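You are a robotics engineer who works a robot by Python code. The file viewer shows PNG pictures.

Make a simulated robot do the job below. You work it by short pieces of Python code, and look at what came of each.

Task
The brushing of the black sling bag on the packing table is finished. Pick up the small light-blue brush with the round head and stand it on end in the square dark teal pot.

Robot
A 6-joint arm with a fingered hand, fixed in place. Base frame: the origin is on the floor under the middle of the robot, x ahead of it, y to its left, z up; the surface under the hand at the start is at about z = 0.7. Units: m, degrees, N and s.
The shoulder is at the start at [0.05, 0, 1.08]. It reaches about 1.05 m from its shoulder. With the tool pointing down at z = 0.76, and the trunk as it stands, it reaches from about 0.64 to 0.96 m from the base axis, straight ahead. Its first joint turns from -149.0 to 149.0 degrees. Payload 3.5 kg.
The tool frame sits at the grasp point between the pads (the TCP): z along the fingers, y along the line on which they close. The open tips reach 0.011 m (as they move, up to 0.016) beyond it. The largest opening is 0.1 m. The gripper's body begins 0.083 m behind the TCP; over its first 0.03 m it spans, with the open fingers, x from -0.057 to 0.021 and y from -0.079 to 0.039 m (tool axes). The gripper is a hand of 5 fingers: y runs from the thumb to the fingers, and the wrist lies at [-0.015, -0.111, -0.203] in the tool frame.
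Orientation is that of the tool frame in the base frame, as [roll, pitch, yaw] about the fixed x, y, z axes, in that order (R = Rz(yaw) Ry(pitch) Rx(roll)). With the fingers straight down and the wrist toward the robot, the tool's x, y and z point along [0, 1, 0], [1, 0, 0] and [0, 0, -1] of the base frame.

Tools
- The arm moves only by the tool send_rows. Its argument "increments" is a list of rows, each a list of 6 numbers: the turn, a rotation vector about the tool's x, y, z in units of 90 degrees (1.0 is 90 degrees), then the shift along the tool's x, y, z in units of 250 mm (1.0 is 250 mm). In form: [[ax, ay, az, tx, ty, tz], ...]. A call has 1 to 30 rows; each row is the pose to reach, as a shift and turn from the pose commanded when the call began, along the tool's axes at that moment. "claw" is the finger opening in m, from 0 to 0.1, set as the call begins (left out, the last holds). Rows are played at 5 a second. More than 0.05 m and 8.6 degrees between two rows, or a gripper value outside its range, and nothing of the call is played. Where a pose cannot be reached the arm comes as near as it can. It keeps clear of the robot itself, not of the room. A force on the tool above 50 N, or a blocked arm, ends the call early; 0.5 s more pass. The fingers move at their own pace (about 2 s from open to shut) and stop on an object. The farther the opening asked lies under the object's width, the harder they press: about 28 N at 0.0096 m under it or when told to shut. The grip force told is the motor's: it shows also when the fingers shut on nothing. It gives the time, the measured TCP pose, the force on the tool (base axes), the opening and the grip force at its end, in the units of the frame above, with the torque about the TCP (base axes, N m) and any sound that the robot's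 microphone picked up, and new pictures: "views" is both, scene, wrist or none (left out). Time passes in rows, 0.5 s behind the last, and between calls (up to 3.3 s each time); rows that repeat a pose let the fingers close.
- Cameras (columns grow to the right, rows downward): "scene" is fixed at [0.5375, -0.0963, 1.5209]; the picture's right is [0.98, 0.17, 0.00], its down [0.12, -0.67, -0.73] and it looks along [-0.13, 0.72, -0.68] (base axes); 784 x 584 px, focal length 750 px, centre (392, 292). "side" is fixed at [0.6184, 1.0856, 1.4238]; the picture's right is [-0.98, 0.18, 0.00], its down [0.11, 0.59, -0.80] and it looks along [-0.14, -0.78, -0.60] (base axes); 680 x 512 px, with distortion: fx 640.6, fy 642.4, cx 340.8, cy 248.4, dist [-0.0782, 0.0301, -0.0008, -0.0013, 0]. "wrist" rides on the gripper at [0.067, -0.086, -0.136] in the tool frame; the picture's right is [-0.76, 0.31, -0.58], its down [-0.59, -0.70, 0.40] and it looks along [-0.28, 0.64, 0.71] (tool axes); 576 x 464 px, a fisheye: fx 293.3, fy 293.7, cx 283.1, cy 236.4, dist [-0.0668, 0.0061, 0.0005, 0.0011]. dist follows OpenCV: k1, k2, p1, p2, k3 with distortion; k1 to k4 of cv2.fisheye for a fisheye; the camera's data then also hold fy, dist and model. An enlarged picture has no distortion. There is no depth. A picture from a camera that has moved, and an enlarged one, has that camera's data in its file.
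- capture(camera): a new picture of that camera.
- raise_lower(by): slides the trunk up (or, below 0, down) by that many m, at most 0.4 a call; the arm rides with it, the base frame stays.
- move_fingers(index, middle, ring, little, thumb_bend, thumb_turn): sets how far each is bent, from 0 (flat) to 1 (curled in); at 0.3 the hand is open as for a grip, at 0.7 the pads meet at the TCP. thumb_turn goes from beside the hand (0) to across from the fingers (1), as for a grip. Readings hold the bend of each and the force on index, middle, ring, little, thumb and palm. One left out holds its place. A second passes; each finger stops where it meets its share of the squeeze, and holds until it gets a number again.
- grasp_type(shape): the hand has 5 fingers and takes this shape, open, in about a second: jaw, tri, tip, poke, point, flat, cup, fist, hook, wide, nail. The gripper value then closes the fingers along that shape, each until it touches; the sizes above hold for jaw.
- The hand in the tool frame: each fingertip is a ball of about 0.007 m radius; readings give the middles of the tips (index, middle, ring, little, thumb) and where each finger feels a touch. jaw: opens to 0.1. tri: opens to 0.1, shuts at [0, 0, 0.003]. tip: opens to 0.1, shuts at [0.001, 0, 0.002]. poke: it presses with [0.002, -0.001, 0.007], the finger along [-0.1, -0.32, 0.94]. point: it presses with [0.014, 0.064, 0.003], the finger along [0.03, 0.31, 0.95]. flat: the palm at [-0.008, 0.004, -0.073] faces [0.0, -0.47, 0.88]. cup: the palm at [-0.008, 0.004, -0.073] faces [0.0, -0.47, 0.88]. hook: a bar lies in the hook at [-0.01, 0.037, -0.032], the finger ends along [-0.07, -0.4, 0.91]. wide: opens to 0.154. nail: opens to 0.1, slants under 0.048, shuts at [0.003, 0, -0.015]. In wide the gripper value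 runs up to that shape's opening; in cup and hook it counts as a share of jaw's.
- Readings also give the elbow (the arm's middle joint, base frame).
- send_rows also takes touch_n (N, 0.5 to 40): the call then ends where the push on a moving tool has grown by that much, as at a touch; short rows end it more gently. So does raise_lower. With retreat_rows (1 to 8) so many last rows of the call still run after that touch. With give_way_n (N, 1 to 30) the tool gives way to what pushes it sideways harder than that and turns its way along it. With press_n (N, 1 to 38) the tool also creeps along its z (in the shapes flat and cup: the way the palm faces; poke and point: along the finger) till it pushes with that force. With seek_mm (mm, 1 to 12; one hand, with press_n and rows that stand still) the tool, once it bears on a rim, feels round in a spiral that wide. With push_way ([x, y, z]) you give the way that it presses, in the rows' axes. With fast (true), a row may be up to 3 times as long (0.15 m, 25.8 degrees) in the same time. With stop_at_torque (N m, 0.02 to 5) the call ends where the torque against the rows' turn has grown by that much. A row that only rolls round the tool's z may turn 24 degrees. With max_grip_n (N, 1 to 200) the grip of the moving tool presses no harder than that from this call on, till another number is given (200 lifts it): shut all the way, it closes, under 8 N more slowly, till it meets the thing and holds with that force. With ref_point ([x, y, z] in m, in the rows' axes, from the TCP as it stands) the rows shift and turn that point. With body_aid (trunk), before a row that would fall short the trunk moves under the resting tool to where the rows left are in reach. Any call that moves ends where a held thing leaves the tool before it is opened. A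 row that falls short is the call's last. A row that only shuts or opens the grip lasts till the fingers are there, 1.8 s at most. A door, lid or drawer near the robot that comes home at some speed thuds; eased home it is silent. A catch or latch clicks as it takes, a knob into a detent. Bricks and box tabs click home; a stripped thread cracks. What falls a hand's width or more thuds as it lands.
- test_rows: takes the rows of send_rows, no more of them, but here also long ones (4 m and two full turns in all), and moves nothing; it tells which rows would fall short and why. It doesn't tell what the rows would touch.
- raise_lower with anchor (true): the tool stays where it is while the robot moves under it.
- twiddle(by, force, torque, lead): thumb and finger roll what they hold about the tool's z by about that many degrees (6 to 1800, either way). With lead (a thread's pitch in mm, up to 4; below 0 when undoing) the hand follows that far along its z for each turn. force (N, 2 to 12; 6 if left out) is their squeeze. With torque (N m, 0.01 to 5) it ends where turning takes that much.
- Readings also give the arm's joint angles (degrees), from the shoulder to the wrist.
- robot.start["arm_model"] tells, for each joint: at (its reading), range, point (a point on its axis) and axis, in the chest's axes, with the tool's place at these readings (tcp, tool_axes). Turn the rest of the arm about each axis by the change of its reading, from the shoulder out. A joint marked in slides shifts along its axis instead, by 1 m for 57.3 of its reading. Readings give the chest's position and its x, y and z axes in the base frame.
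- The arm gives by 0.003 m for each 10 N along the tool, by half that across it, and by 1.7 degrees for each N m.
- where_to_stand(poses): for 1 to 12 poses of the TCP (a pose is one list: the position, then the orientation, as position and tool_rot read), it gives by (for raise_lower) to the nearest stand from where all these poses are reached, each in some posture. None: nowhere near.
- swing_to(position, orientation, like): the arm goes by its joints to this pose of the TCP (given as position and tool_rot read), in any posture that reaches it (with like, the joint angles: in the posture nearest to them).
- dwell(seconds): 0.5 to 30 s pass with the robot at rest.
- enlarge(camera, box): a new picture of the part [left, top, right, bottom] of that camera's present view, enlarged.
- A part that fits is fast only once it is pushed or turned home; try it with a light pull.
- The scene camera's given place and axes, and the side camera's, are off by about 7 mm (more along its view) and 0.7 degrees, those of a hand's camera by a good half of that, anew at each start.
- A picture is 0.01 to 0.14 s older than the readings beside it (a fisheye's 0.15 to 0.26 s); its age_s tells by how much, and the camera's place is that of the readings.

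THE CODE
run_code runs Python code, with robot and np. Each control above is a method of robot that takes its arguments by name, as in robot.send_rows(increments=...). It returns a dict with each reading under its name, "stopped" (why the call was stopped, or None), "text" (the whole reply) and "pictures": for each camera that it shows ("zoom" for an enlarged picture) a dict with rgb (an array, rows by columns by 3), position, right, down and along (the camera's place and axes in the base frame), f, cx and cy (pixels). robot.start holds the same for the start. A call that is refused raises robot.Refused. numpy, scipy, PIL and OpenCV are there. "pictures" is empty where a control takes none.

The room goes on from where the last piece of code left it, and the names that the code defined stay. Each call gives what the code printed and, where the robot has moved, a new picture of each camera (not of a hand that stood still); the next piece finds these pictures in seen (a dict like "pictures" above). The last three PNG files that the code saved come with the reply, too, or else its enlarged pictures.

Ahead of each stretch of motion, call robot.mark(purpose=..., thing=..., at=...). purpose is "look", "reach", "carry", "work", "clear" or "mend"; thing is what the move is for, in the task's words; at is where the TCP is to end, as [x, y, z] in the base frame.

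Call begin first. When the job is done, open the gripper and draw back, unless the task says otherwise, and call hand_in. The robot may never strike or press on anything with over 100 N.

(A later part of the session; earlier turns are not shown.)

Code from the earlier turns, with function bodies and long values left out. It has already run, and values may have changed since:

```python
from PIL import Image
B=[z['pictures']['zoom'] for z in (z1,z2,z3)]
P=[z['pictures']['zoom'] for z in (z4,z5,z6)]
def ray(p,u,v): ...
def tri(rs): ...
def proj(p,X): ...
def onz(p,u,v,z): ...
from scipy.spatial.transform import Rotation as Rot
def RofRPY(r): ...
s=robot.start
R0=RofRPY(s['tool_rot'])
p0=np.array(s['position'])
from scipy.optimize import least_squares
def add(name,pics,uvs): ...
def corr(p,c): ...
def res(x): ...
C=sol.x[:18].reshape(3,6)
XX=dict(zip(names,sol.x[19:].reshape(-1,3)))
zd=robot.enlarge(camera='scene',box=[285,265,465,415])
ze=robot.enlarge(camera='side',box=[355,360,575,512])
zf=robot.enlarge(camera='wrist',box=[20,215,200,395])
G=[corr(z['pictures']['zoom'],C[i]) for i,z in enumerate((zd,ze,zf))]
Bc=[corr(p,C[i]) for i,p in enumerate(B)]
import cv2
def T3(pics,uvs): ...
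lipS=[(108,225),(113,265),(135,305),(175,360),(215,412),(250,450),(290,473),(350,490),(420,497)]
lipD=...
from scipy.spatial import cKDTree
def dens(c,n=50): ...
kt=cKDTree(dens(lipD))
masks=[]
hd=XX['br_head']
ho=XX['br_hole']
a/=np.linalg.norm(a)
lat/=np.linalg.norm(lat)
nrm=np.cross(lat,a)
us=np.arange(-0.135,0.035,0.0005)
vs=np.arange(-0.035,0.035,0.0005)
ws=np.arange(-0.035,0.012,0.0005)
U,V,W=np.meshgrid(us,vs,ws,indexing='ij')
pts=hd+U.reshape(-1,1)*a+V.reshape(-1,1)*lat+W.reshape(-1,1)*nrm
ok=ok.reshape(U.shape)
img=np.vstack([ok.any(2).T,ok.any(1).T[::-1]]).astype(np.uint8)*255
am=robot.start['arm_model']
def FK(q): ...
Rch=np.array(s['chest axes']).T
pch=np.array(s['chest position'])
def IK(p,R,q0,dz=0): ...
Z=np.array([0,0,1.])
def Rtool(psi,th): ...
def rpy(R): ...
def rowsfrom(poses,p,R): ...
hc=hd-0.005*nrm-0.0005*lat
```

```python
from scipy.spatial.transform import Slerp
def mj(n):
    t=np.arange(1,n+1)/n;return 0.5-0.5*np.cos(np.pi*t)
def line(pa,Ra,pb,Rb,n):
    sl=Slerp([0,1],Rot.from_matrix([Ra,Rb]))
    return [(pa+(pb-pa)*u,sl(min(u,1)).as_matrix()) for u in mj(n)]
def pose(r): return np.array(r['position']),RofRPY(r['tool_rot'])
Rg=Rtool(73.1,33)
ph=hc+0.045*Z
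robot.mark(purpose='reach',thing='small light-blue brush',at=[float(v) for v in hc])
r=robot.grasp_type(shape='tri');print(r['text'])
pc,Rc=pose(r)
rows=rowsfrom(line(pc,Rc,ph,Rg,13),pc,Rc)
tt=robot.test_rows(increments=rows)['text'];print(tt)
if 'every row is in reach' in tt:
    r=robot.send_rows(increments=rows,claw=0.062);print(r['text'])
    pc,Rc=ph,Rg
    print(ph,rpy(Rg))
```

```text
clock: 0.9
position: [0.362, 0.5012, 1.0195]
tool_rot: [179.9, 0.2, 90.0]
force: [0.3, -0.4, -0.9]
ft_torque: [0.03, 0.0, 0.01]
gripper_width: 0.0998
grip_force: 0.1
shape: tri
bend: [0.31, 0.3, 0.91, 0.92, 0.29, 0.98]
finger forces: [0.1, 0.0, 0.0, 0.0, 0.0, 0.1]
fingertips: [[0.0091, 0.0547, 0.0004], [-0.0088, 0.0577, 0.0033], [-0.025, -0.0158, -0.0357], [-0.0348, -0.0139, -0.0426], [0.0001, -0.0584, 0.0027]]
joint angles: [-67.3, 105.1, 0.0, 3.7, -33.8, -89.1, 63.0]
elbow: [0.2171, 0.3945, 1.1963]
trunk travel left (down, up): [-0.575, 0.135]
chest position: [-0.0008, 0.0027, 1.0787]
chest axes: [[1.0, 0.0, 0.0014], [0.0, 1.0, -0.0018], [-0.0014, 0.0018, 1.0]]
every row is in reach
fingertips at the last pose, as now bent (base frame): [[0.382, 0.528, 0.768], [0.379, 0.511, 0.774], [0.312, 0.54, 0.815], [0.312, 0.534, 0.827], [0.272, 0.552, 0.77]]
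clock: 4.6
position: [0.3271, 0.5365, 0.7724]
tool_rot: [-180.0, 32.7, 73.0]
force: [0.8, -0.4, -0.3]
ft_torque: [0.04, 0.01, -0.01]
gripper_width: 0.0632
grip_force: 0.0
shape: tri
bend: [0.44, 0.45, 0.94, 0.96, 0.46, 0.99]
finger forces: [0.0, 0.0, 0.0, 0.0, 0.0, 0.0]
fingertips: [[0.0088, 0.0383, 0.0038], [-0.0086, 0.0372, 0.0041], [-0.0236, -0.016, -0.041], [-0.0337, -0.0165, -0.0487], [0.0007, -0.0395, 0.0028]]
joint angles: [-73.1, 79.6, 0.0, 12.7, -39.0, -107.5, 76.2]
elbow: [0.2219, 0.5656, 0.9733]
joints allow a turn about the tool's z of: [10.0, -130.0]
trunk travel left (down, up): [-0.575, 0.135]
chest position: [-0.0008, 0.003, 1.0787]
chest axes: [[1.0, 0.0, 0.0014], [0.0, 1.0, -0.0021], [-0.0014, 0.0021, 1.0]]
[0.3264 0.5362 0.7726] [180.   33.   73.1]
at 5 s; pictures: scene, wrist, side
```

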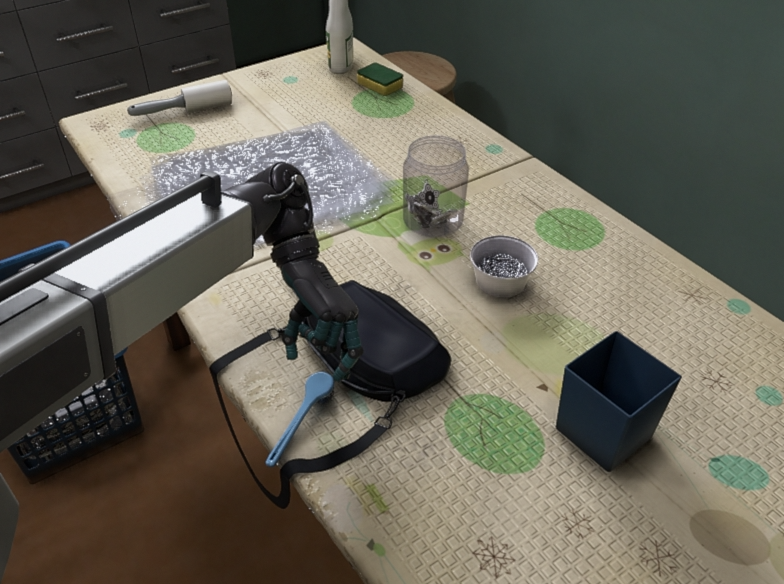

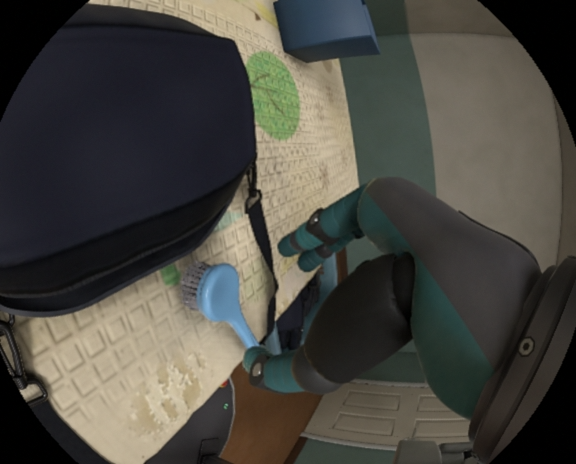

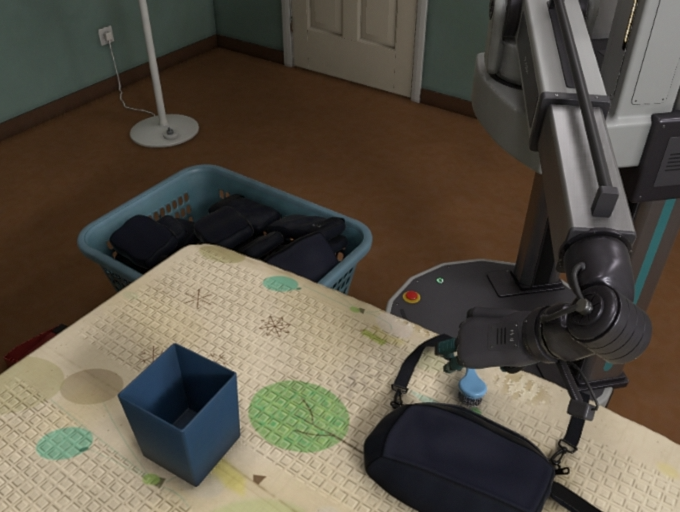

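```python
from PIL import ImageDraw
Rw0=Rot.from_rotvec(C[2,3:]).as_matrix()
dpw=R0.T@C[2,:3];dRw=R0.T@C[2,3:]
def getz(cam,box,Rnow=None):
    p=robot.enlarge(camera=cam,box=box)['pictures']['zoom']
    if cam=='wrist': return corr(p,np.r_[Rnow@dpw,Rnow@dRw])
    return corr(p,C[0 if cam=='scene' else 1])
def overlay(p,name,curves=(),balls=()):
    im=Image.fromarray(p['rgb']);d=ImageDraw.Draw(im)
    for c in curves: d.line([tuple(x) for x in proj(p,c)],fill=(255,0,0),width=1)
    for b in balls:
        u,v=proj(p,b)[0];rr=0.007*p['f']/((b-p['position'])@p['along']);d.ellipse([u-rr,v-rr,u+rr,v+rr],outline=(255,255,0))
    im.save(name)
pm,Rm=pose(r);tips=pm+np.array(r['fingertips'])@Rm.T
ang=np.linspace(0,2*np.pi,40)
def ring(c,a,l,rad): return c+rad*(np.outer(np.cos(ang),a)+np.outer(np.sin(ang),l))
cur=[ring(hc+0.003*nrm,a,lat,0.0195),np.array([hd,hd-0.13*a])]
W1=getz('wrist',[165,225,325,385],Rm);S1=getz('scene',[265,320,385,410]);D1=getz('side',[420,325,530,410])
overlay(W1,'w.png',cur,tips[[0,1,4]]);overlay(S1,'s.png',cur,tips[[0,1,4]]);overlay(D1,'d.png',cur,tips[[0,1,4]])
```

```text
at 5 s; pictures: w.png, s.png, d.png
```

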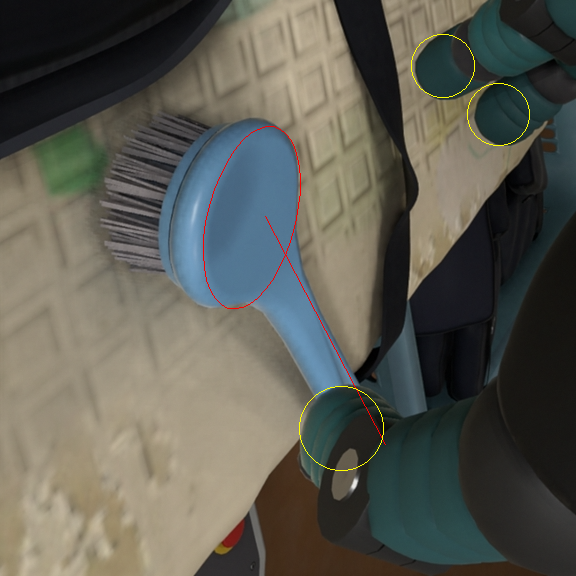

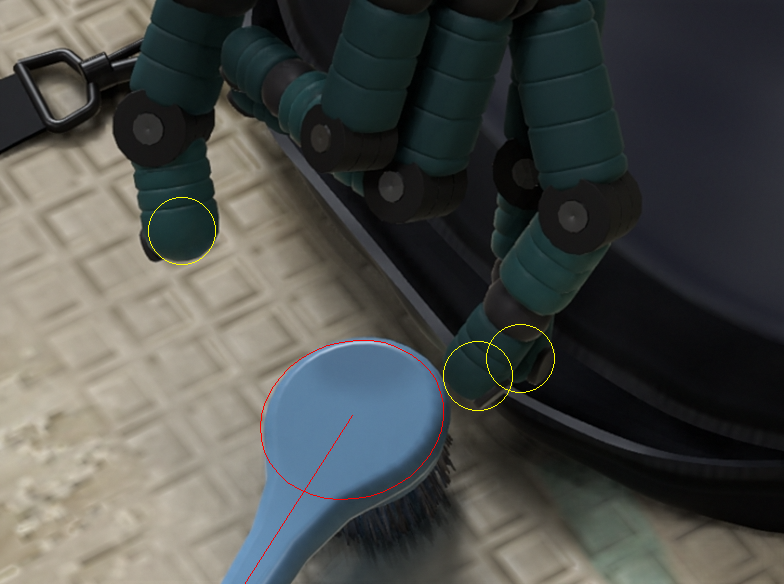

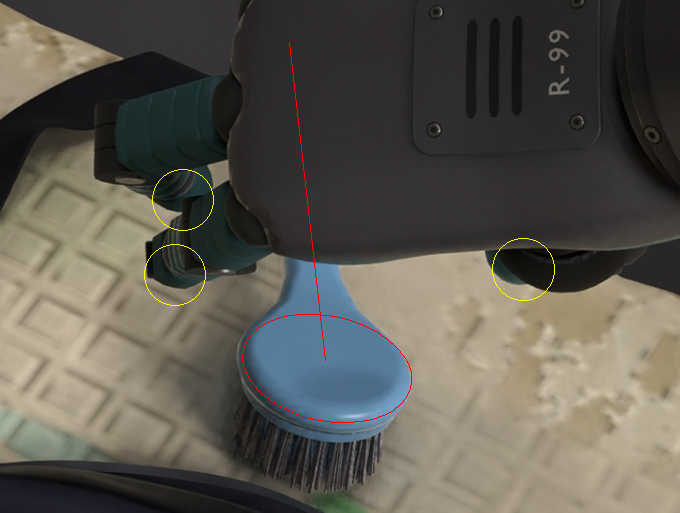

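```python
tgt=hd-0.009*nrm-0.0007*lat
pg=tgt-0.004*Rg[:,2]
print(pg)
rows=rowsfrom(line(pc,Rc,pg,Rg,5),pm,Rm)
r=robot.send_rows(increments=rows);print(r['text'])
if r['stopped'] is None and np.linalg.norm(r['force'])<3 and max(r['finger forces'])<1:
    r=robot.send_rows(increments=[[0]*6],claw=0.0,max_grip_n=10);print(r['text'])
pm,Rm=pose(r);tips=pm+np.array(r['fingertips'])@Rm.T
W1=getz('wrist',[205,225,345,365],Rm);S1=getz('scene',[250,340,390,475])
overlay(W1,'w.png',cur,tips[[0,1,4]]);overlay(S1,'s.png',cur,tips[[0,1,4]])
```

```text
[0.327 0.539 0.727]
clock: 5.9
position: [0.3279, 0.5396, 0.7279]
tool_rot: [-179.7, 33.4, 73.3]
force: [-0.1, 0.5, -0.9]
ft_torque: [-0.01, 0.03, -0.01]
gripper_width: 0.0632
grip_force: 0.1
shape: tri
bend: [0.44, 0.45, 0.94, 0.96, 0.46, 0.99]
finger forces: [0.0, 0.0, 0.1, 0.0, 0.0, 0.1]
fingertips: [[0.0088, 0.0383, 0.0038], [-0.0086, 0.0372, 0.0041], [-0.0236, -0.016, -0.041], [-0.0337, -0.0165, -0.0487], [0.0007, -0.0395, 0.0028]]
joint angles: [-73.1, 76.0, 0.0, 13.5, -38.4, -105.2, 78.0]
elbow: [0.2244, 0.5717, 0.9316]
joints allow a turn about the tool's z of: [10.0, -130.0]
trunk travel left (down, up): [-0.575, 0.135]
chest position: [-0.0008, 0.0031, 1.0787]
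chest axes: [[1.0, 0.0, 0.0014], [0.0, 1.0, -0.0021], [-0.0014, 0.0021, 1.0]]
clock: 7.6
position: [0.3278, 0.5396, 0.7281]
tool_rot: [-179.7, 33.3, 73.2]
force: [0.3, 0.0, 0.6]
mean force: [0.03, -0.05, 0.08]
ft_torque: [0.01, 0.01, 0.02]
gripper_width: 0.043
grip_force: 0.0
shape: tri
bend: [0.51, 0.58, 0.94, 0.96, 0.51, 1.0]
finger forces: [0.0, 0.0, 0.1, 0.0, 0.0, 0.1]
fingertips: [[0.0086, 0.0306, 0.0029], [-0.0084, 0.0221, 0.0038], [-0.0236, -0.016, -0.041], [-0.0337, -0.0165, -0.0487], [0.0, -0.0333, 0.0023]]
joint angles: [-73.1, 76.0, 0.0, 13.5, -38.3, -105.2, 78.0]
elbow: [0.2244, 0.5717, 0.9316]
joints allow a turn about the tool's z of: [10.0, -130.0]
trunk travel left (down, up): [-0.575, 0.135]
chest position: [-0.0008, 0.0031, 1.0787]
chest axes: [[1.0, 0.0, 0.0014], [0.0, 1.0, -0.0021], [-0.0014, 0.0021, 1.0]]
at 8 s; pictures: scene, wrist, side, w.png, s.png
```

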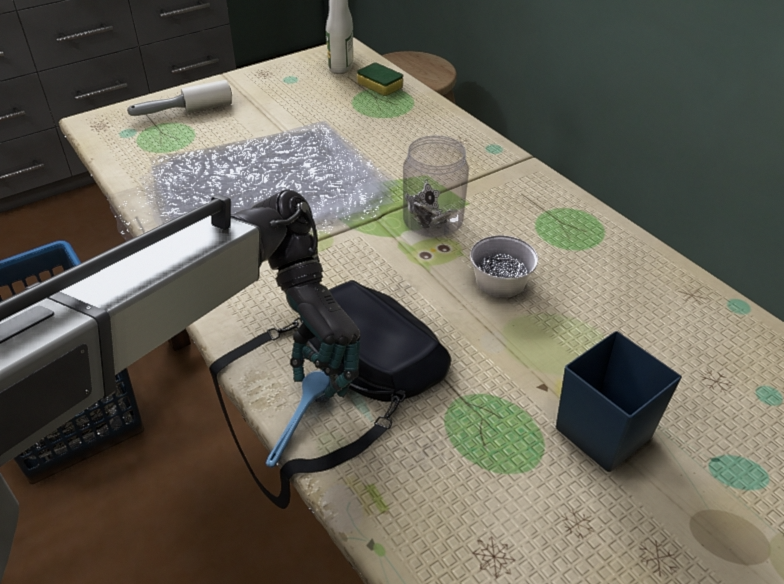

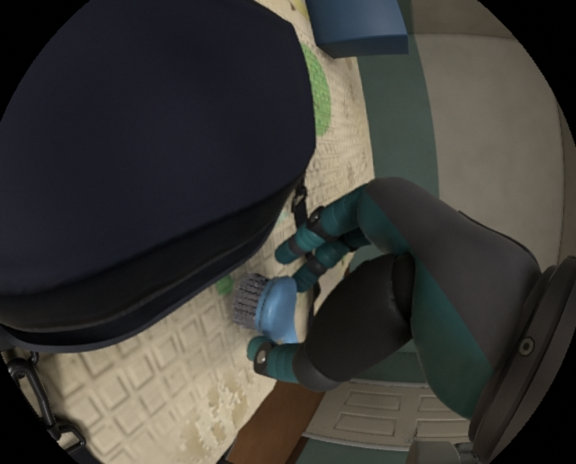

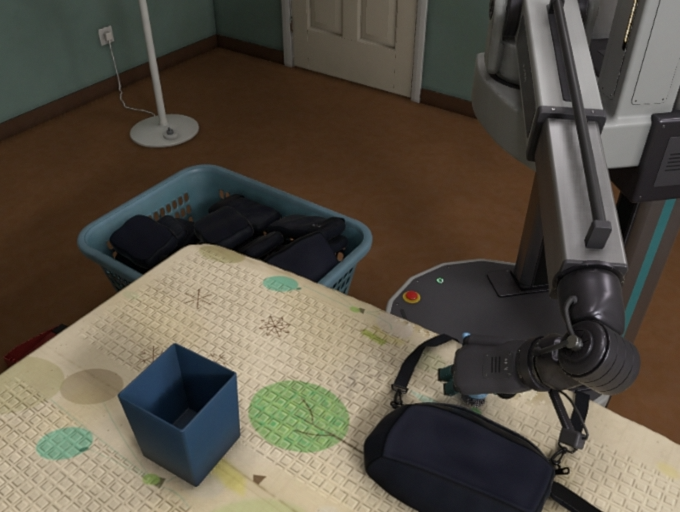

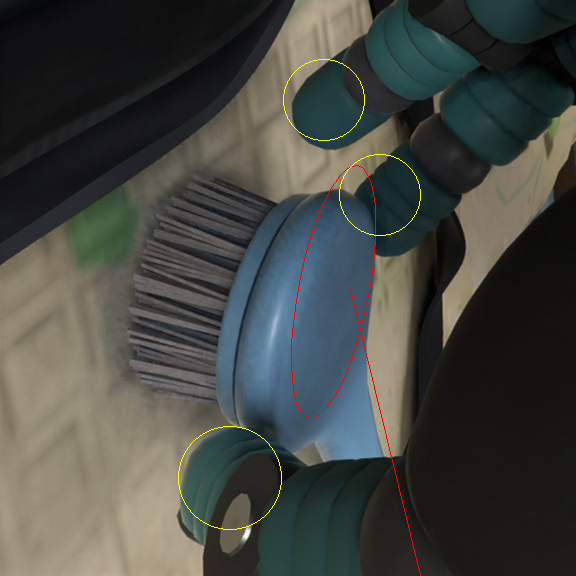

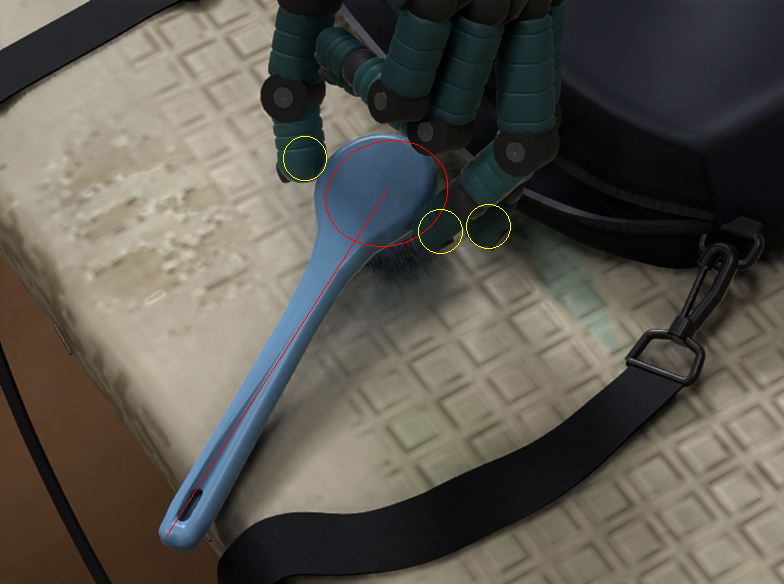

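```python
r=robot.dwell(seconds=0.5);print(r['text'])
pm,Rm=pose(r);tips=pm+np.array(r['fingertips'])@Rm.T
W1=getz('wrist',[205,225,345,365],Rm);S1=getz('scene',[250,340,390,475])
overlay(W1,'w.png',cur,tips[[0,1,4]]);overlay(S1,'s.png',cur,tips[[0,1,4]])
```

```text
clock: 8.1
position: [0.3278, 0.5396, 0.7281]
tool_rot: [-179.7, 33.3, 73.2]
force: [0.0, -0.3, -0.3]
mean force: [-0.44, -0.08, -0.04]
ft_torque: [0.0, 0.03, 0.04]
gripper_width: 0.0403
grip_force: 0.1
shape: tri
bend: [0.56, 0.58, 0.94, 0.96, 0.51, 1.0]
finger forces: [0.0, 0.0, 0.1, 0.1, 0.1, 0.0]
fingertips: [[0.0094, 0.025, 0.0044], [-0.0084, 0.0221, 0.0038], [-0.0236, -0.016, -0.041], [-0.0337, -0.0165, -0.0487], [0.0, -0.0333, 0.0023]]
joint angles: [-73.1, 76.0, 0.0, 13.5, -38.3, -105.2, 78.0]
elbow: [0.2244, 0.5717, 0.9316]
trunk travel left (down, up): [-0.575, 0.135]
chest position: [-0.0008, 0.0031, 1.0787]
chest axes: [[1.0, 0.0, 0.0014], [0.0, 1.0, -0.0021], [-0.0014, 0.0021, 1.0]]
at 8 s; pictures: scene, wrist, side, w.png, s.png
```

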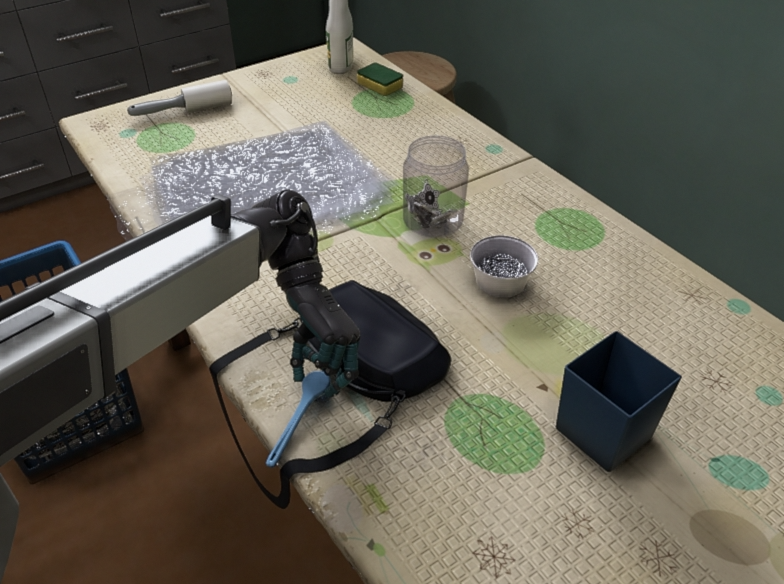

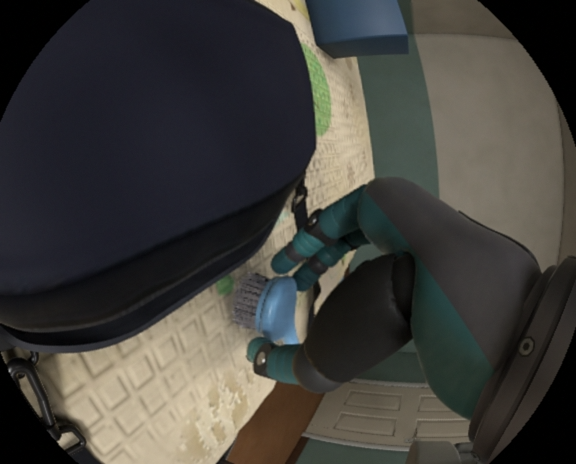

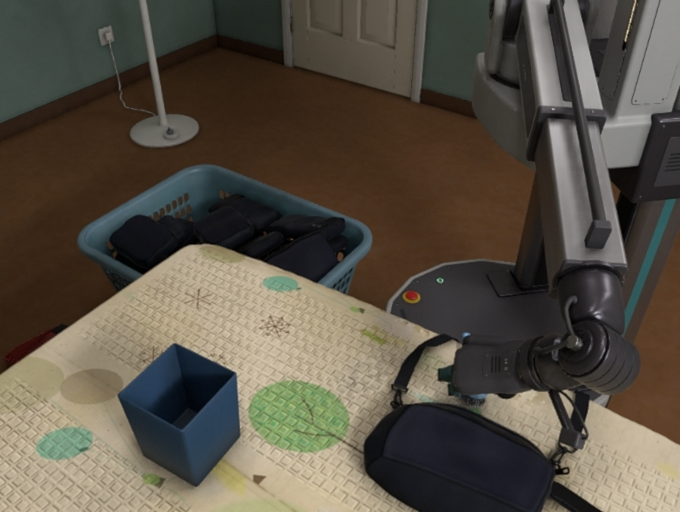

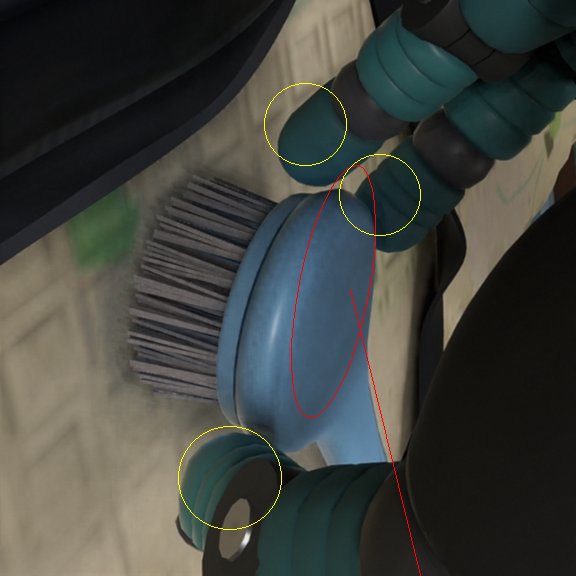

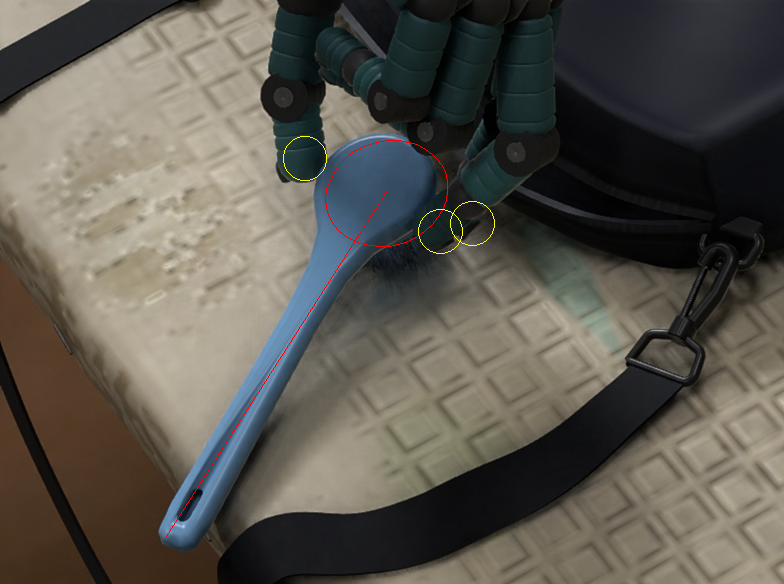

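```python
r=robot.dwell(seconds=1.0);print(r['text'])
pm,Rm=pose(r);tips=pm+np.array(r['fingertips'])@Rm.T
W1=getz('wrist',[205,225,345,365],Rm);S1=getz('scene',[250,340,390,475])
overlay(W1,'w.png',cur,tips[[0,1,4]]);overlay(S1,'s.png',cur,tips[[0,1,4]])
```

```text
clock: 9.4
position: [0.3278, 0.5396, 0.7281]
tool_rot: [-179.7, 33.3, 73.2]
force: [0.5, 0.6, 0.0]
mean force: [0.15, 0.06, -0.35]
ft_torque: [0.01, 0.02, -0.03]
gripper_width: 0.0321
grip_force: 7.1
shape: tri
bend: [0.6, 0.6, 0.97, 1.0, 0.54, 1.0]
finger forces: [3.7, 2.8, 0.0, 0.1, 6.6, 0.0]
fingertips: [[0.0097, 0.0198, 0.004], [-0.0079, 0.0198, 0.004], [-0.0227, -0.0175, -0.0473], [-0.0322, -0.0174, -0.055], [0.0, -0.0296, 0.0028]]
touch: [[0.0074, 0.0153, 0.0028], [-0.0083, 0.0144, 0.003], -, -, [-0.0008, -0.0247, 0.0031]]
joint angles: [-73.1, 76.0, 0.0, 13.5, -38.3, -105.2, 78.0]
elbow: [0.2244, 0.5717, 0.9316]
trunk travel left (down, up): [-0.575, 0.135]
chest position: [-0.0008, 0.0031, 1.0787]
chest axes: [[1.0, 0.0, 0.0014], [0.0, 1.0, -0.0021], [-0.0014, 0.0021, 1.0]]
at 9 s; pictures: scene, wrist, side, w.png, s.png
```

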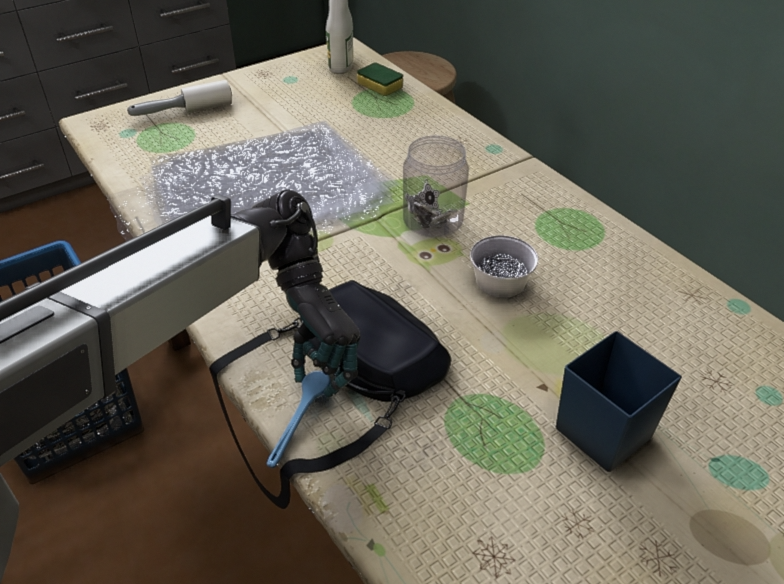

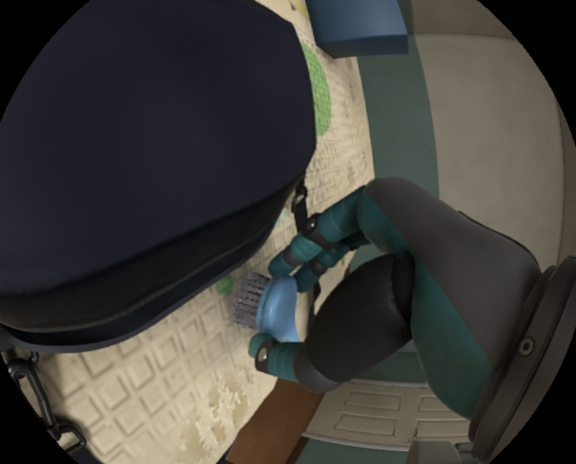

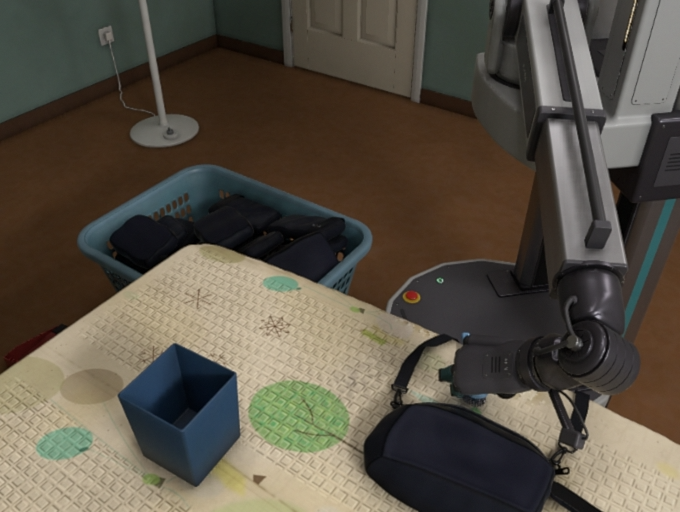

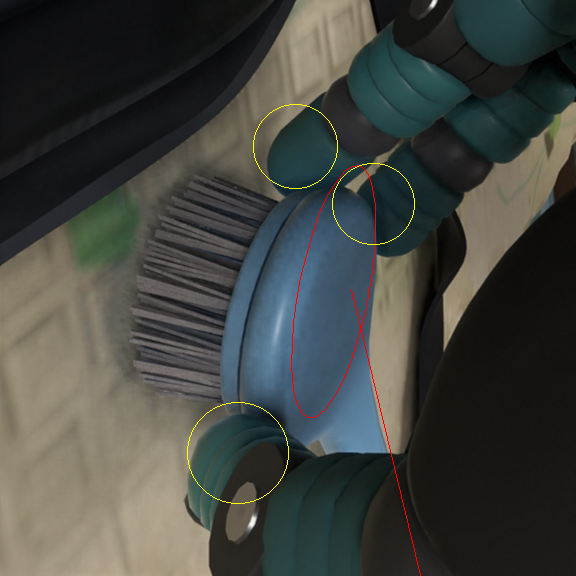

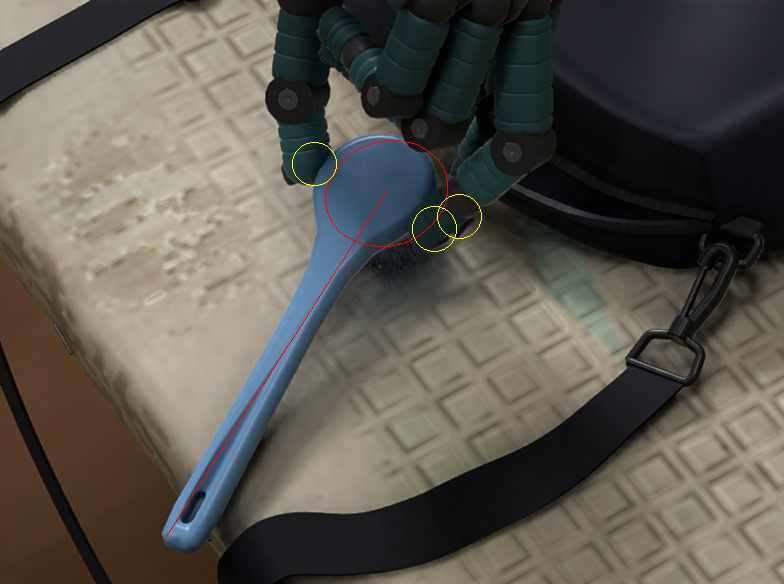

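```python
potc=np.mean([XX['pot_'+k] for k in('far','right','near','left')],axis=0);print(potc)
hp=XX['pot_far']-XX['pot_near'];hp[2]=0;hp/=np.linalg.norm(hp);psi=np.degrees(np.arctan2(hp[1],hp[0]));print(psi)
tip_t=Rm.T@(hd-0.1305*a-0.003*nrm+0.002*lat-pm);print(tip_t)
Rp=Rtool(psi,-35)
phov=potc+0.035*Z-Rp@tip_t;print(phov)
def bez(Ps,u):
    Ps=[np.array(p) for p in Ps]
    while len(Ps)>1: Ps=[(1-u)*p+u*q for p,q in zip(Ps[:-1],Ps[1:])]
    return Ps[0]
ctrlp=[pm,pm+0.17*Z,phov+np.array([-0.2,0,0.02]),phov]
sl=Slerp([0,1],Rot.from_matrix([Rm,Rp]))
poses=[]
for u in mj(23):
    w=np.clip((u-0.04)/0.96,0,1);w=0.5*w+0.5*(3*w*w-2*w**3)
    poses.append((bez(ctrlp,u),sl(w).as_matrix()))
q=r['joint angles'];pp,RR=pm,Rm
for p_,R_ in poses:
    q=IK(p_,R_,q);print(p_.round(3),(p_+R_@tip_t).round(3),round(np.linalg.norm(p_-pp),3),round(np.degrees(Rot.from_matrix(RR.T@R_).magnitude()),1),q.round(0));pp,RR=p_,R_
rows=rowsfrom(poses,pm,Rm)
tt=robot.test_rows(increments=rows)['text'];print(tt)
if 'every row is in reach' in tt:
    robot.mark(purpose='carry',thing='small light-blue brush to the square dark teal pot',at=[float(v) for v in phov-0.15*Z])
    r=robot.send_rows(increments=rows);print(r['text'])
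```

```text
[0.7145 0.5456 0.8282]
94.22215172071276
[-0.0989  0.0024  0.0908]
[0.7101 0.5743 0.9943]
[0.328 0.54  0.73 ] [0.291 0.412 0.709] 0.002 0.0 [ -73.   76.    0.   13.  -38. -106.   78.]
[0.328 0.54  0.738] [0.291 0.412 0.716] 0.007 0.0 [ -73.   77.   -0.   13.  -38. -106.   78.]
[0.329 0.54  0.749] [0.292 0.412 0.727] 0.011 0.1 [ -73.   78.    0.   13.  -39. -107.   77.]
[0.331 0.54  0.764] [0.295 0.413 0.74 ] 0.016 1.3 [ -73.   79.    0.   13.  -39. -106.   77.]
[0.334 0.541 0.783] [0.3   0.414 0.754] 0.019 1.9 [ -73.   81.    0.   12.  -39. -106.   76.]
[0.341 0.542 0.805] [0.308 0.416 0.77 ] 0.022 2.6 [ -72.   83.   -0.   12.  -38. -105.   75.]
[0.351 0.544 0.828] [0.32  0.42  0.786] 0.025 3.5 [ -71.   85.   -0.   11.  -38. -103.   74.]
[0.364 0.546 0.852] [0.337 0.425 0.801] 0.028 4.3 [ -70.   88.    0.   11.  -38. -100.   73.]
[0.382 0.549 0.877] [0.358 0.432 0.815] 0.03 5.1 [-68.  90.  -0.  10. -37. -97.  72.]
[0.404 0.552 0.9  ] [0.383 0.441 0.828] 0.032 5.7 [-66.  93.   0.   9. -35. -92.  71.]
[0.43  0.555 0.922] [0.413 0.452 0.839] 0.034 6.1 [-64.  95.  -0.   9. -33. -87.  70.]
[0.459 0.559 0.942] [0.446 0.464 0.848] 0.035 6.3 [-61.  96.   0.   9. -30. -81.  68.]
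[0.49  0.562 0.959] [0.481 0.478 0.855] 0.036 6.2 [-57.  98.  -0.   9. -27. -75.  66.]
[0.522 0.565 0.972] [0.516 0.491 0.86 ] 0.035 5.9 [-54.  98.   0.   9. -23. -70.  64.]
[0.555 0.568 0.982] [0.552 0.504 0.864] 0.034 5.3 [-51.  99.  -0.   9. -18. -64.  61.]
[0.587 0.57  0.989] [0.586 0.515 0.867] 0.033 4.6 [-48.  98.  -0.  10. -14. -59.  58.]
[0.617 0.572 0.994] [0.618 0.525 0.868] 0.03 3.8 [-45.  98.   0.  10.  -9. -55.  55.]
[0.644 0.573 0.996] [0.646 0.532 0.868] 0.027 3.0 [-43.  97.  -0.  11.  -5. -52.  52.]
[0.667 0.574 0.997] [0.67  0.538 0.867] 0.023 2.2 [-41.  97.  -0.  12.  -2. -50.  49.]
[0.685 0.574 0.996] [0.689 0.542 0.866] 0.019 1.6 [-40.  96.   0.  12.   0. -49.  47.]
[0.699 0.574 0.995] [0.703 0.544 0.865] 0.014 1.0 [-39.  96.  -0.  13.   2. -48.  46.]
[0.707 0.574 0.995] [0.712 0.545 0.864] 0.008 0.6 [-38.  96.  -0.  13.   3. -47.  45.]
[0.71  0.574 0.994] [0.715 0.546 0.863] 0.003 0.2 [-38.  96.  -0.  13.   4. -47.  45.]
every row is in reach
fingertips at the last pose, as now bent (base frame): [[0.727, 0.586, 0.996], [0.729, 0.571, 0.986], [0.694, 0.528, 1.02], [0.696, 0.516, 1.021], [0.679, 0.574, 0.992]]
clock: 14.4
position: [0.7099, 0.5731, 0.9937]
tool_rot: [179.9, -34.9, 94.3]
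force: [-0.2, -0.7, -0.1]
ft_torque: [-0.04, -0.01, 0.02]
gripper_width: 0.0315
grip_force: 7.1
shape: tri
bend: [0.61, 0.6, 1.0, 1.0, 0.54, 1.0]
finger forces: [3.9, 3.5, 0.0, 0.1, 6.9, 0.0]
fingertips: [[0.0076, 0.0192, 0.0042], [-0.0079, 0.0198, 0.004], [-0.0228, -0.0188, -0.0561], [-0.0314, -0.0169, -0.0633], [0.0, -0.0296, 0.0028]]
touch: [[0.0059, 0.0162, 0.0021], [-0.008, 0.0153, 0.0034], -, -, [-0.0014, -0.0247, 0.0039]]
joint angles: [-38.0, 95.8, 0.0, 13.3, 3.7, -46.8, 44.5]
elbow: [0.5303, 0.3744, 1.1405]
joints allow a turn about the tool's z of: [60.0, -100.0]
trunk travel left (down, up): [-0.575, 0.135]
chest position: [-0.0001, 0.0027, 1.0798]
chest axes: [[1.0, 0.0, 0.0006], [0.0, 1.0, -0.0017], [-0.0006, 0.0017, 1.0]]
at 14 s; pictures: scene, wrist, side
```

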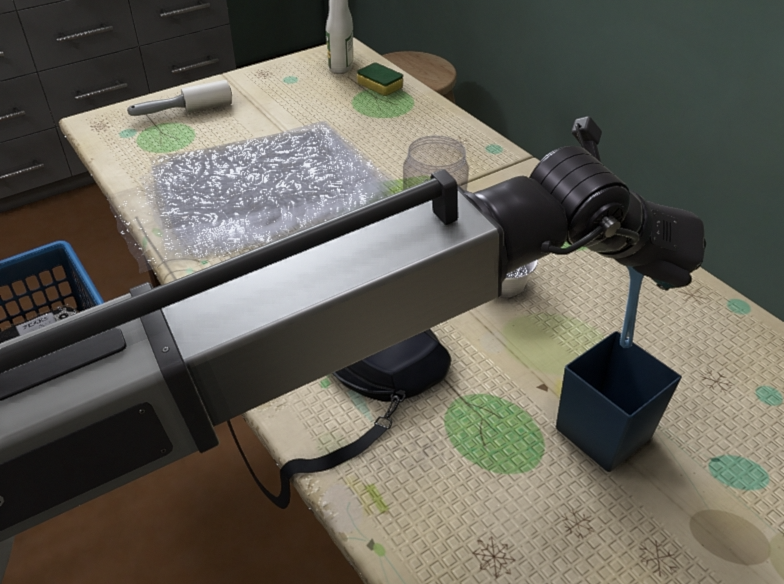

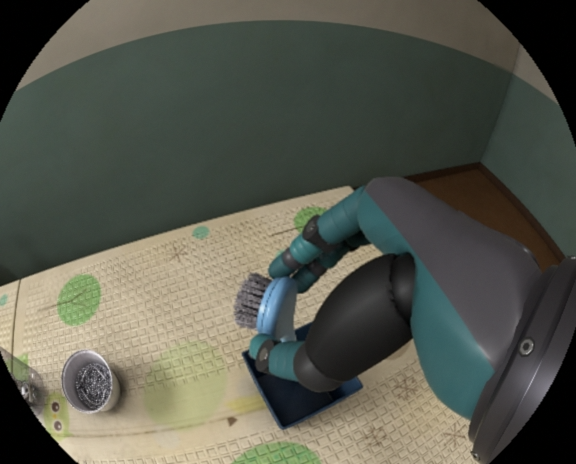

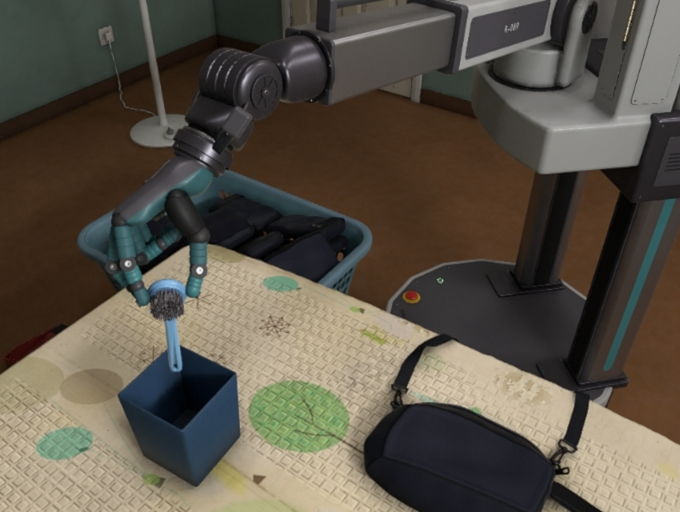

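```python
pm,Rm=pose(r);tips=pm+np.array(r['fingertips'])@Rm.T
S2=getz('scene',[570,245,700,365]);D2=getz('side',[115,265,235,385]);W2=getz('wrist',[215,235,345,365],Rm)
rim=np.array([XX['pot_'+k] for k in('far','right','near','left','far')])
cur2=[rim,np.array([pm,pm+Rm@tip_t])]
overlay(S2,'s.png',cur2);overlay(D2,'d.png',cur2,tips[[0,1,4]]);overlay(W2,'w.png',cur2,tips[[0,1,4]])
```

```text
at 14 s; pictures: s.png, d.png, w.png
```

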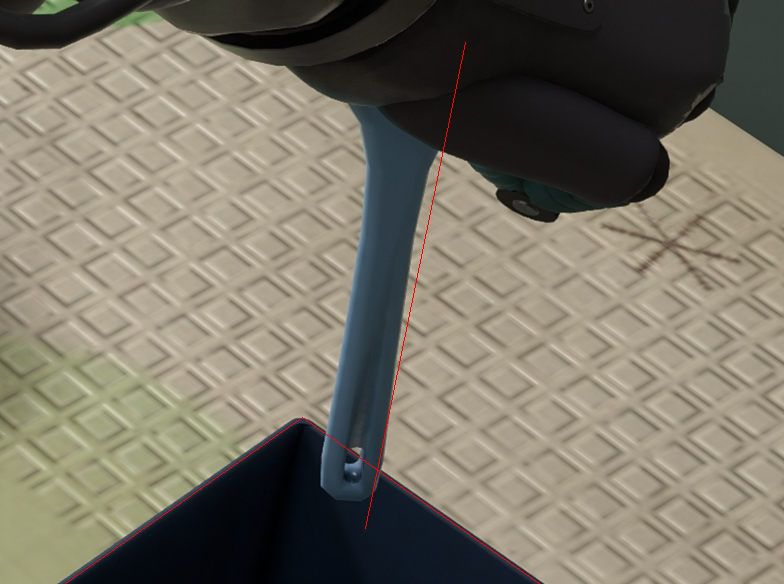

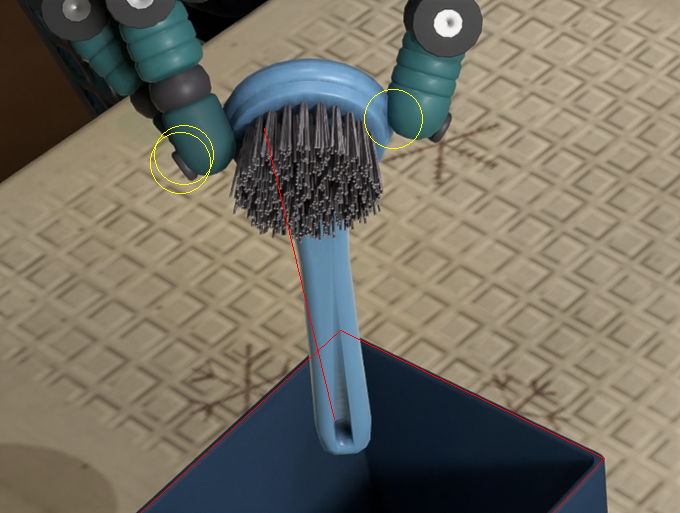

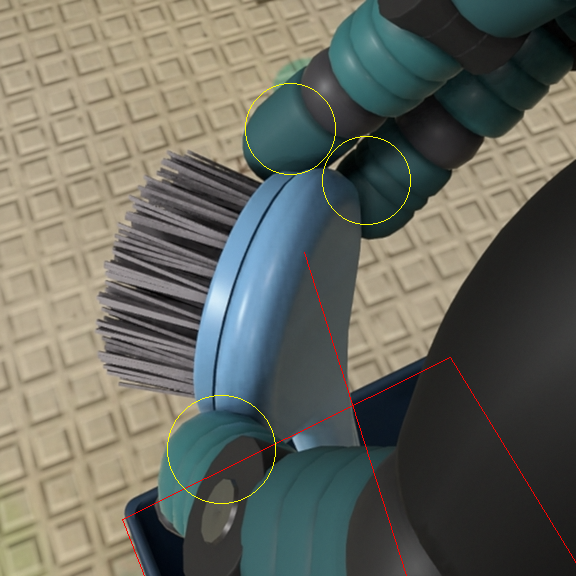

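```python
tipw,e=T3([S2,D2],[(346,495),(345,448)]);print('tip',tipw,e,'pred',pm+Rm@tip_t)
print('neck',T3([S2,D2],[(392,230),(325,262)]))
print('thumb',T3([D2,W2],[(419,112),(212,468)]),tips[4])
print('index',T3([D2,W2],[(205,145),(285,138)]),tips[0])
print('bristle face',T3([D2,W2],[(307,198),(135,275)]))
W3=getz('wrist',[215,300,385,445],Rm)
overlay(W3,'w.png',[rim,np.array([XX['tab_tri'],XX['tab_tri']+0.002*Z])])
W4=getz('wrist',[330,340,470,464],Rm)
overlay(W4,'w2.png',[rim]+[ring(XX[k],np.array([1,0,0]),np.array([0,1,0]),0.003) for k in XX if k.startswith('tab_fl')])
```

```text
tip [0.711  0.5552 0.8624] [0.5, 0.5] pred [0.7146 0.5442 0.8627]
neck (array([0.7045, 0.5656, 0.9415]), [0.2, 0.2])
thumb (array([0.6755, 0.5725, 0.9932]), [1.5, 1.5]) [0.6803 0.5725 0.9914]
index (array([0.7228, 0.5823, 0.999 ]), [0.7, 0.7]) [0.7284 0.5831 0.9946]
bristle face (array([0.6995, 0.595 , 0.9894]), [0.6, 0.6])
at 14 s; pictures: w.png, w2.png
```

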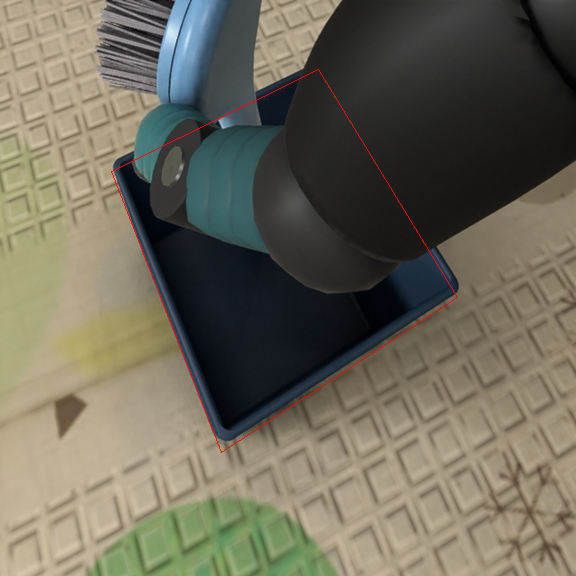

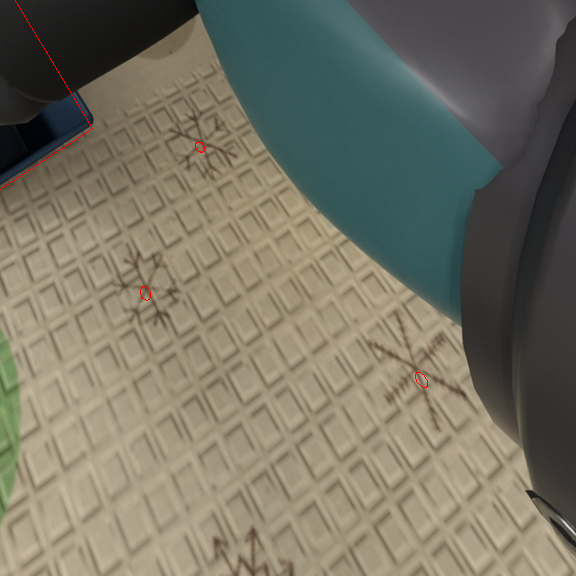

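```python
Pc=[corr(p,C[i]) for i,p in enumerate(P)]
for z in (0.705,0.708,0.711,0.714): print(z,onz(Pc[1],371,238,z),onz(W3,370,328,z),onz(W3,158,238,z))
print('floor corner',T3([Pc[1],W3],[(371,238),(367,322)]))
neck=np.array([0.7045,0.5656,0.9415]);bf=np.array([0.6995,0.595,0.9894])
ax=neck-tipw;ax/=np.linalg.norm(ax)
lam=np.radians(12);axd=np.cos(lam)*Z+np.sin(lam)*hp
v=np.cross(ax,axd);dR=Rot.from_rotvec(v/np.linalg.norm(v)*np.arcsin(np.linalg.norm(v))).as_matrix()
Rf=dR@Rm
yp=np.cross(hp,Z)
bf_t=Rm.T@(bf-pm);tp_t=Rm.T@(tipw-pm)
pf=potc+0.040*hp-Rf@bf_t
pf[2]=0.709-(Rf@tp_t)[2]
def potf(x): d=x-potc;return np.array([d@hp,d@yp,d[2]]).round(4)
print(pf,rpy(Rf),'tip',potf(pf+Rf@tp_t),'face',potf(pf+Rf@bf_t))
off=np.array([-0.0045,0,0.002])
for t_ in np.array(r['fingertips']): print(potf(pf+Rf@t_+off))
for t_ in ([0.0088,0.037,0.004],[-0.0086,0.036,0.004],[0,-0.038,0.003],[-0.027,0.022,-0.018],[-0.043,0.015,-0.028]): print('open',potf(pf+Rf@np.array(t_)+off))
```

```text
0.705 [0.7199 0.4813 0.705 ] [0.724  0.4866 0.705 ] [0.7197 0.6035 0.705 ]
0.708 [0.7194 0.4838 0.708 ] [0.7234 0.487  0.708 ] [0.7191 0.6031 0.708 ]
0.711 [0.719  0.4863 0.711 ] [0.7227 0.4874 0.711 ] [0.7185 0.6027 0.711 ]
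0.714 [0.7186 0.4888 0.714 ] [0.7221 0.4878 0.714 ] [0.7179 0.6024 0.714 ]
floor corner (array([0.7207, 0.4906, 0.7171]), [2.6, 2.6])
[0.722  0.5639 0.8383] [-175.4501  -30.6201   90.9238] tip [-0.0098 -0.0009 -0.1192] face [ 0.04   -0.      0.0048]
[0.0263 0.0236 0.0111]
[0.0129 0.0234 0.0033]
[-0.03   -0.0128  0.0499]
[-0.0411 -0.011   0.0516]
[ 0.0199 -0.0254  0.0117]
open [0.0269 0.0414 0.0106]
open [0.012  0.0396 0.0019]
open [ 0.0201 -0.0338  0.0121]
open [-0.0148  0.0258  0.0123]
open [-0.0336  0.0185  0.0132]
at 14 s; pictures: none, as the robot has not moved
```

```python
axd=np.cos(lam)*Z+np.sin(lam)*hp-0.03*yp;axd/=np.linalg.norm(axd)
v=np.cross(ax,axd);dR=Rot.from_rotvec(v/np.linalg.norm(v)*np.arcsin(np.linalg.norm(v))).as_matrix()
Rf=dR@Rm
pf=potc+0.039*hp-0.001*yp-Rf@bf_t
pf[2]=0.711-(Rf@tp_t)[2]
print(pf,rpy(Rf),'tip',potf(pf+Rf@tp_t),'face',potf(pf+Rf@bf_t))
sl=Slerp([0,1],Rot.from_matrix([Rm,Rf]))
p1=pf+0.007*Z
poses=[]
for u in mj(10):
    w=min(1,u/0.7);w=3*w*w-2*w**3
    p_=pm+(p1-pm)*np.array([w,w,u]);poses.append((p_,sl(w).as_matrix()))
robot.mark(purpose='carry',thing='small light-blue brush into the square dark teal pot',at=[float(v) for v in pf])
r=robot.send_rows(increments=rowsfrom(poses,pm,Rm));print(r['text'])
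if r['stopped'] is None and np.linalg.norm(r['force'])<1.5:
    pm,Rm=pose(r)
    r=robot.send_rows(increments=rowsfrom([(pm-0.0015*k*Z,Rm) for k in range(1,10)],pm,Rm),touch_n=1.5);print(r['text'])
pm,Rm=pose(r);tips=pm+np.array(r['fingertips'])@Rm.T
S3=getz('scene',[545,280,715,480]);D3=getz('side',[105,315,255,490]);W3=getz('wrist',[195,215,375,395],Rm)
overlay(S3,'s.png',[rim]);overlay(D3,'d.png',[rim]);overlay(W3,'w.png',[])
```

```text
[0.721  0.5628 0.8405] [-177.417   -30.6993   92.2231] tip [-0.0107  0.002  -0.1172] face [ 0.039  -0.001   0.0068]
clock: 16.7
position: [0.7198, 0.5634, 0.8479]
tool_rot: [-177.7, -30.9, 92.5]
force: [-0.3, -0.4, -0.3]
ft_torque: [-0.02, 0.01, 0.01]
gripper_width: 0.0317
grip_force: 6.9
shape: tri
bend: [0.61, 0.6, 1.0, 1.0, 0.54, 1.0]
finger forces: [3.9, 3.2, 0.0, 0.0, 6.6, 0.0]
fingertips: [[0.0076, 0.0192, 0.0042], [-0.0079, 0.0198, 0.004], [-0.0228, -0.0188, -0.0561], [-0.0314, -0.0169, -0.0633], [0.0, -0.0296, 0.0028]]
touch: [[0.0052, 0.0152, 0.0024], [-0.0082, 0.0148, 0.0032], -, -, [0.0001, -0.025, 0.0038]]
joint angles: [-37.4, 85.2, 0.0, 14.0, 2.0, -40.0, 43.8]
elbow: [0.543, 0.3781, 1.0262]
joints allow a turn about the tool's z of: [60.0, -90.0]
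trunk travel left (down, up): [-0.575, 0.135]
chest position: [-0.0001, 0.0028, 1.0798]
chest axes: [[1.0, 0.0, 0.0005], [0.0, 1.0, -0.0017], [-0.0005, 0.0017, 1.0]]
clock: 19.0
position: [0.7202, 0.5663, 0.8376]
tool_rot: [-177.8, -30.9, 92.5]
force: [-0.2, 0.1, -0.4]
ft_torque: [-0.02, 0.01, 0.04]
gripper_width: 0.0313
grip_force: 6.9
shape: tri
bend: [0.61, 0.6, 1.0, 1.0, 0.54, 1.0]
finger forces: [3.2, 3.5, 0.1, 0.1, 6.6, 0.1]
fingertips: [[0.0089, 0.0186, 0.0032], [-0.0073, 0.0197, 0.0042], [-0.0228, -0.0188, -0.0561], [-0.0314, -0.0169, -0.0633], [0.0, -0.0296, 0.0028]]
touch: [[0.0069, 0.0149, 0.0008], [-0.0083, 0.0149, 0.0032], -, -, [-0.0013, -0.0246, 0.0033]]
joint angles: [-37.5, 84.4, 0.0, 14.1, 1.9, -39.2, 43.9]
elbow: [0.5452, 0.377, 1.0204]
joints allow a turn about the tool's z of: [60.0, -90.0]
trunk travel left (down, up): [-0.575, 0.135]
chest position: [-0.0001, 0.0027, 1.0798]
chest axes: [[1.0, 0.0, 0.0006], [0.0, 1.0, -0.0017], [-0.0006, 0.0017, 1.0]]
stopped in row 9: the force on the tool changed by as much as was asked; the commanded pose now lies on the row's line, as far along as the tool got
at 19 s; pictures: scene, wrist, side, s.png, d.png, w.png
```

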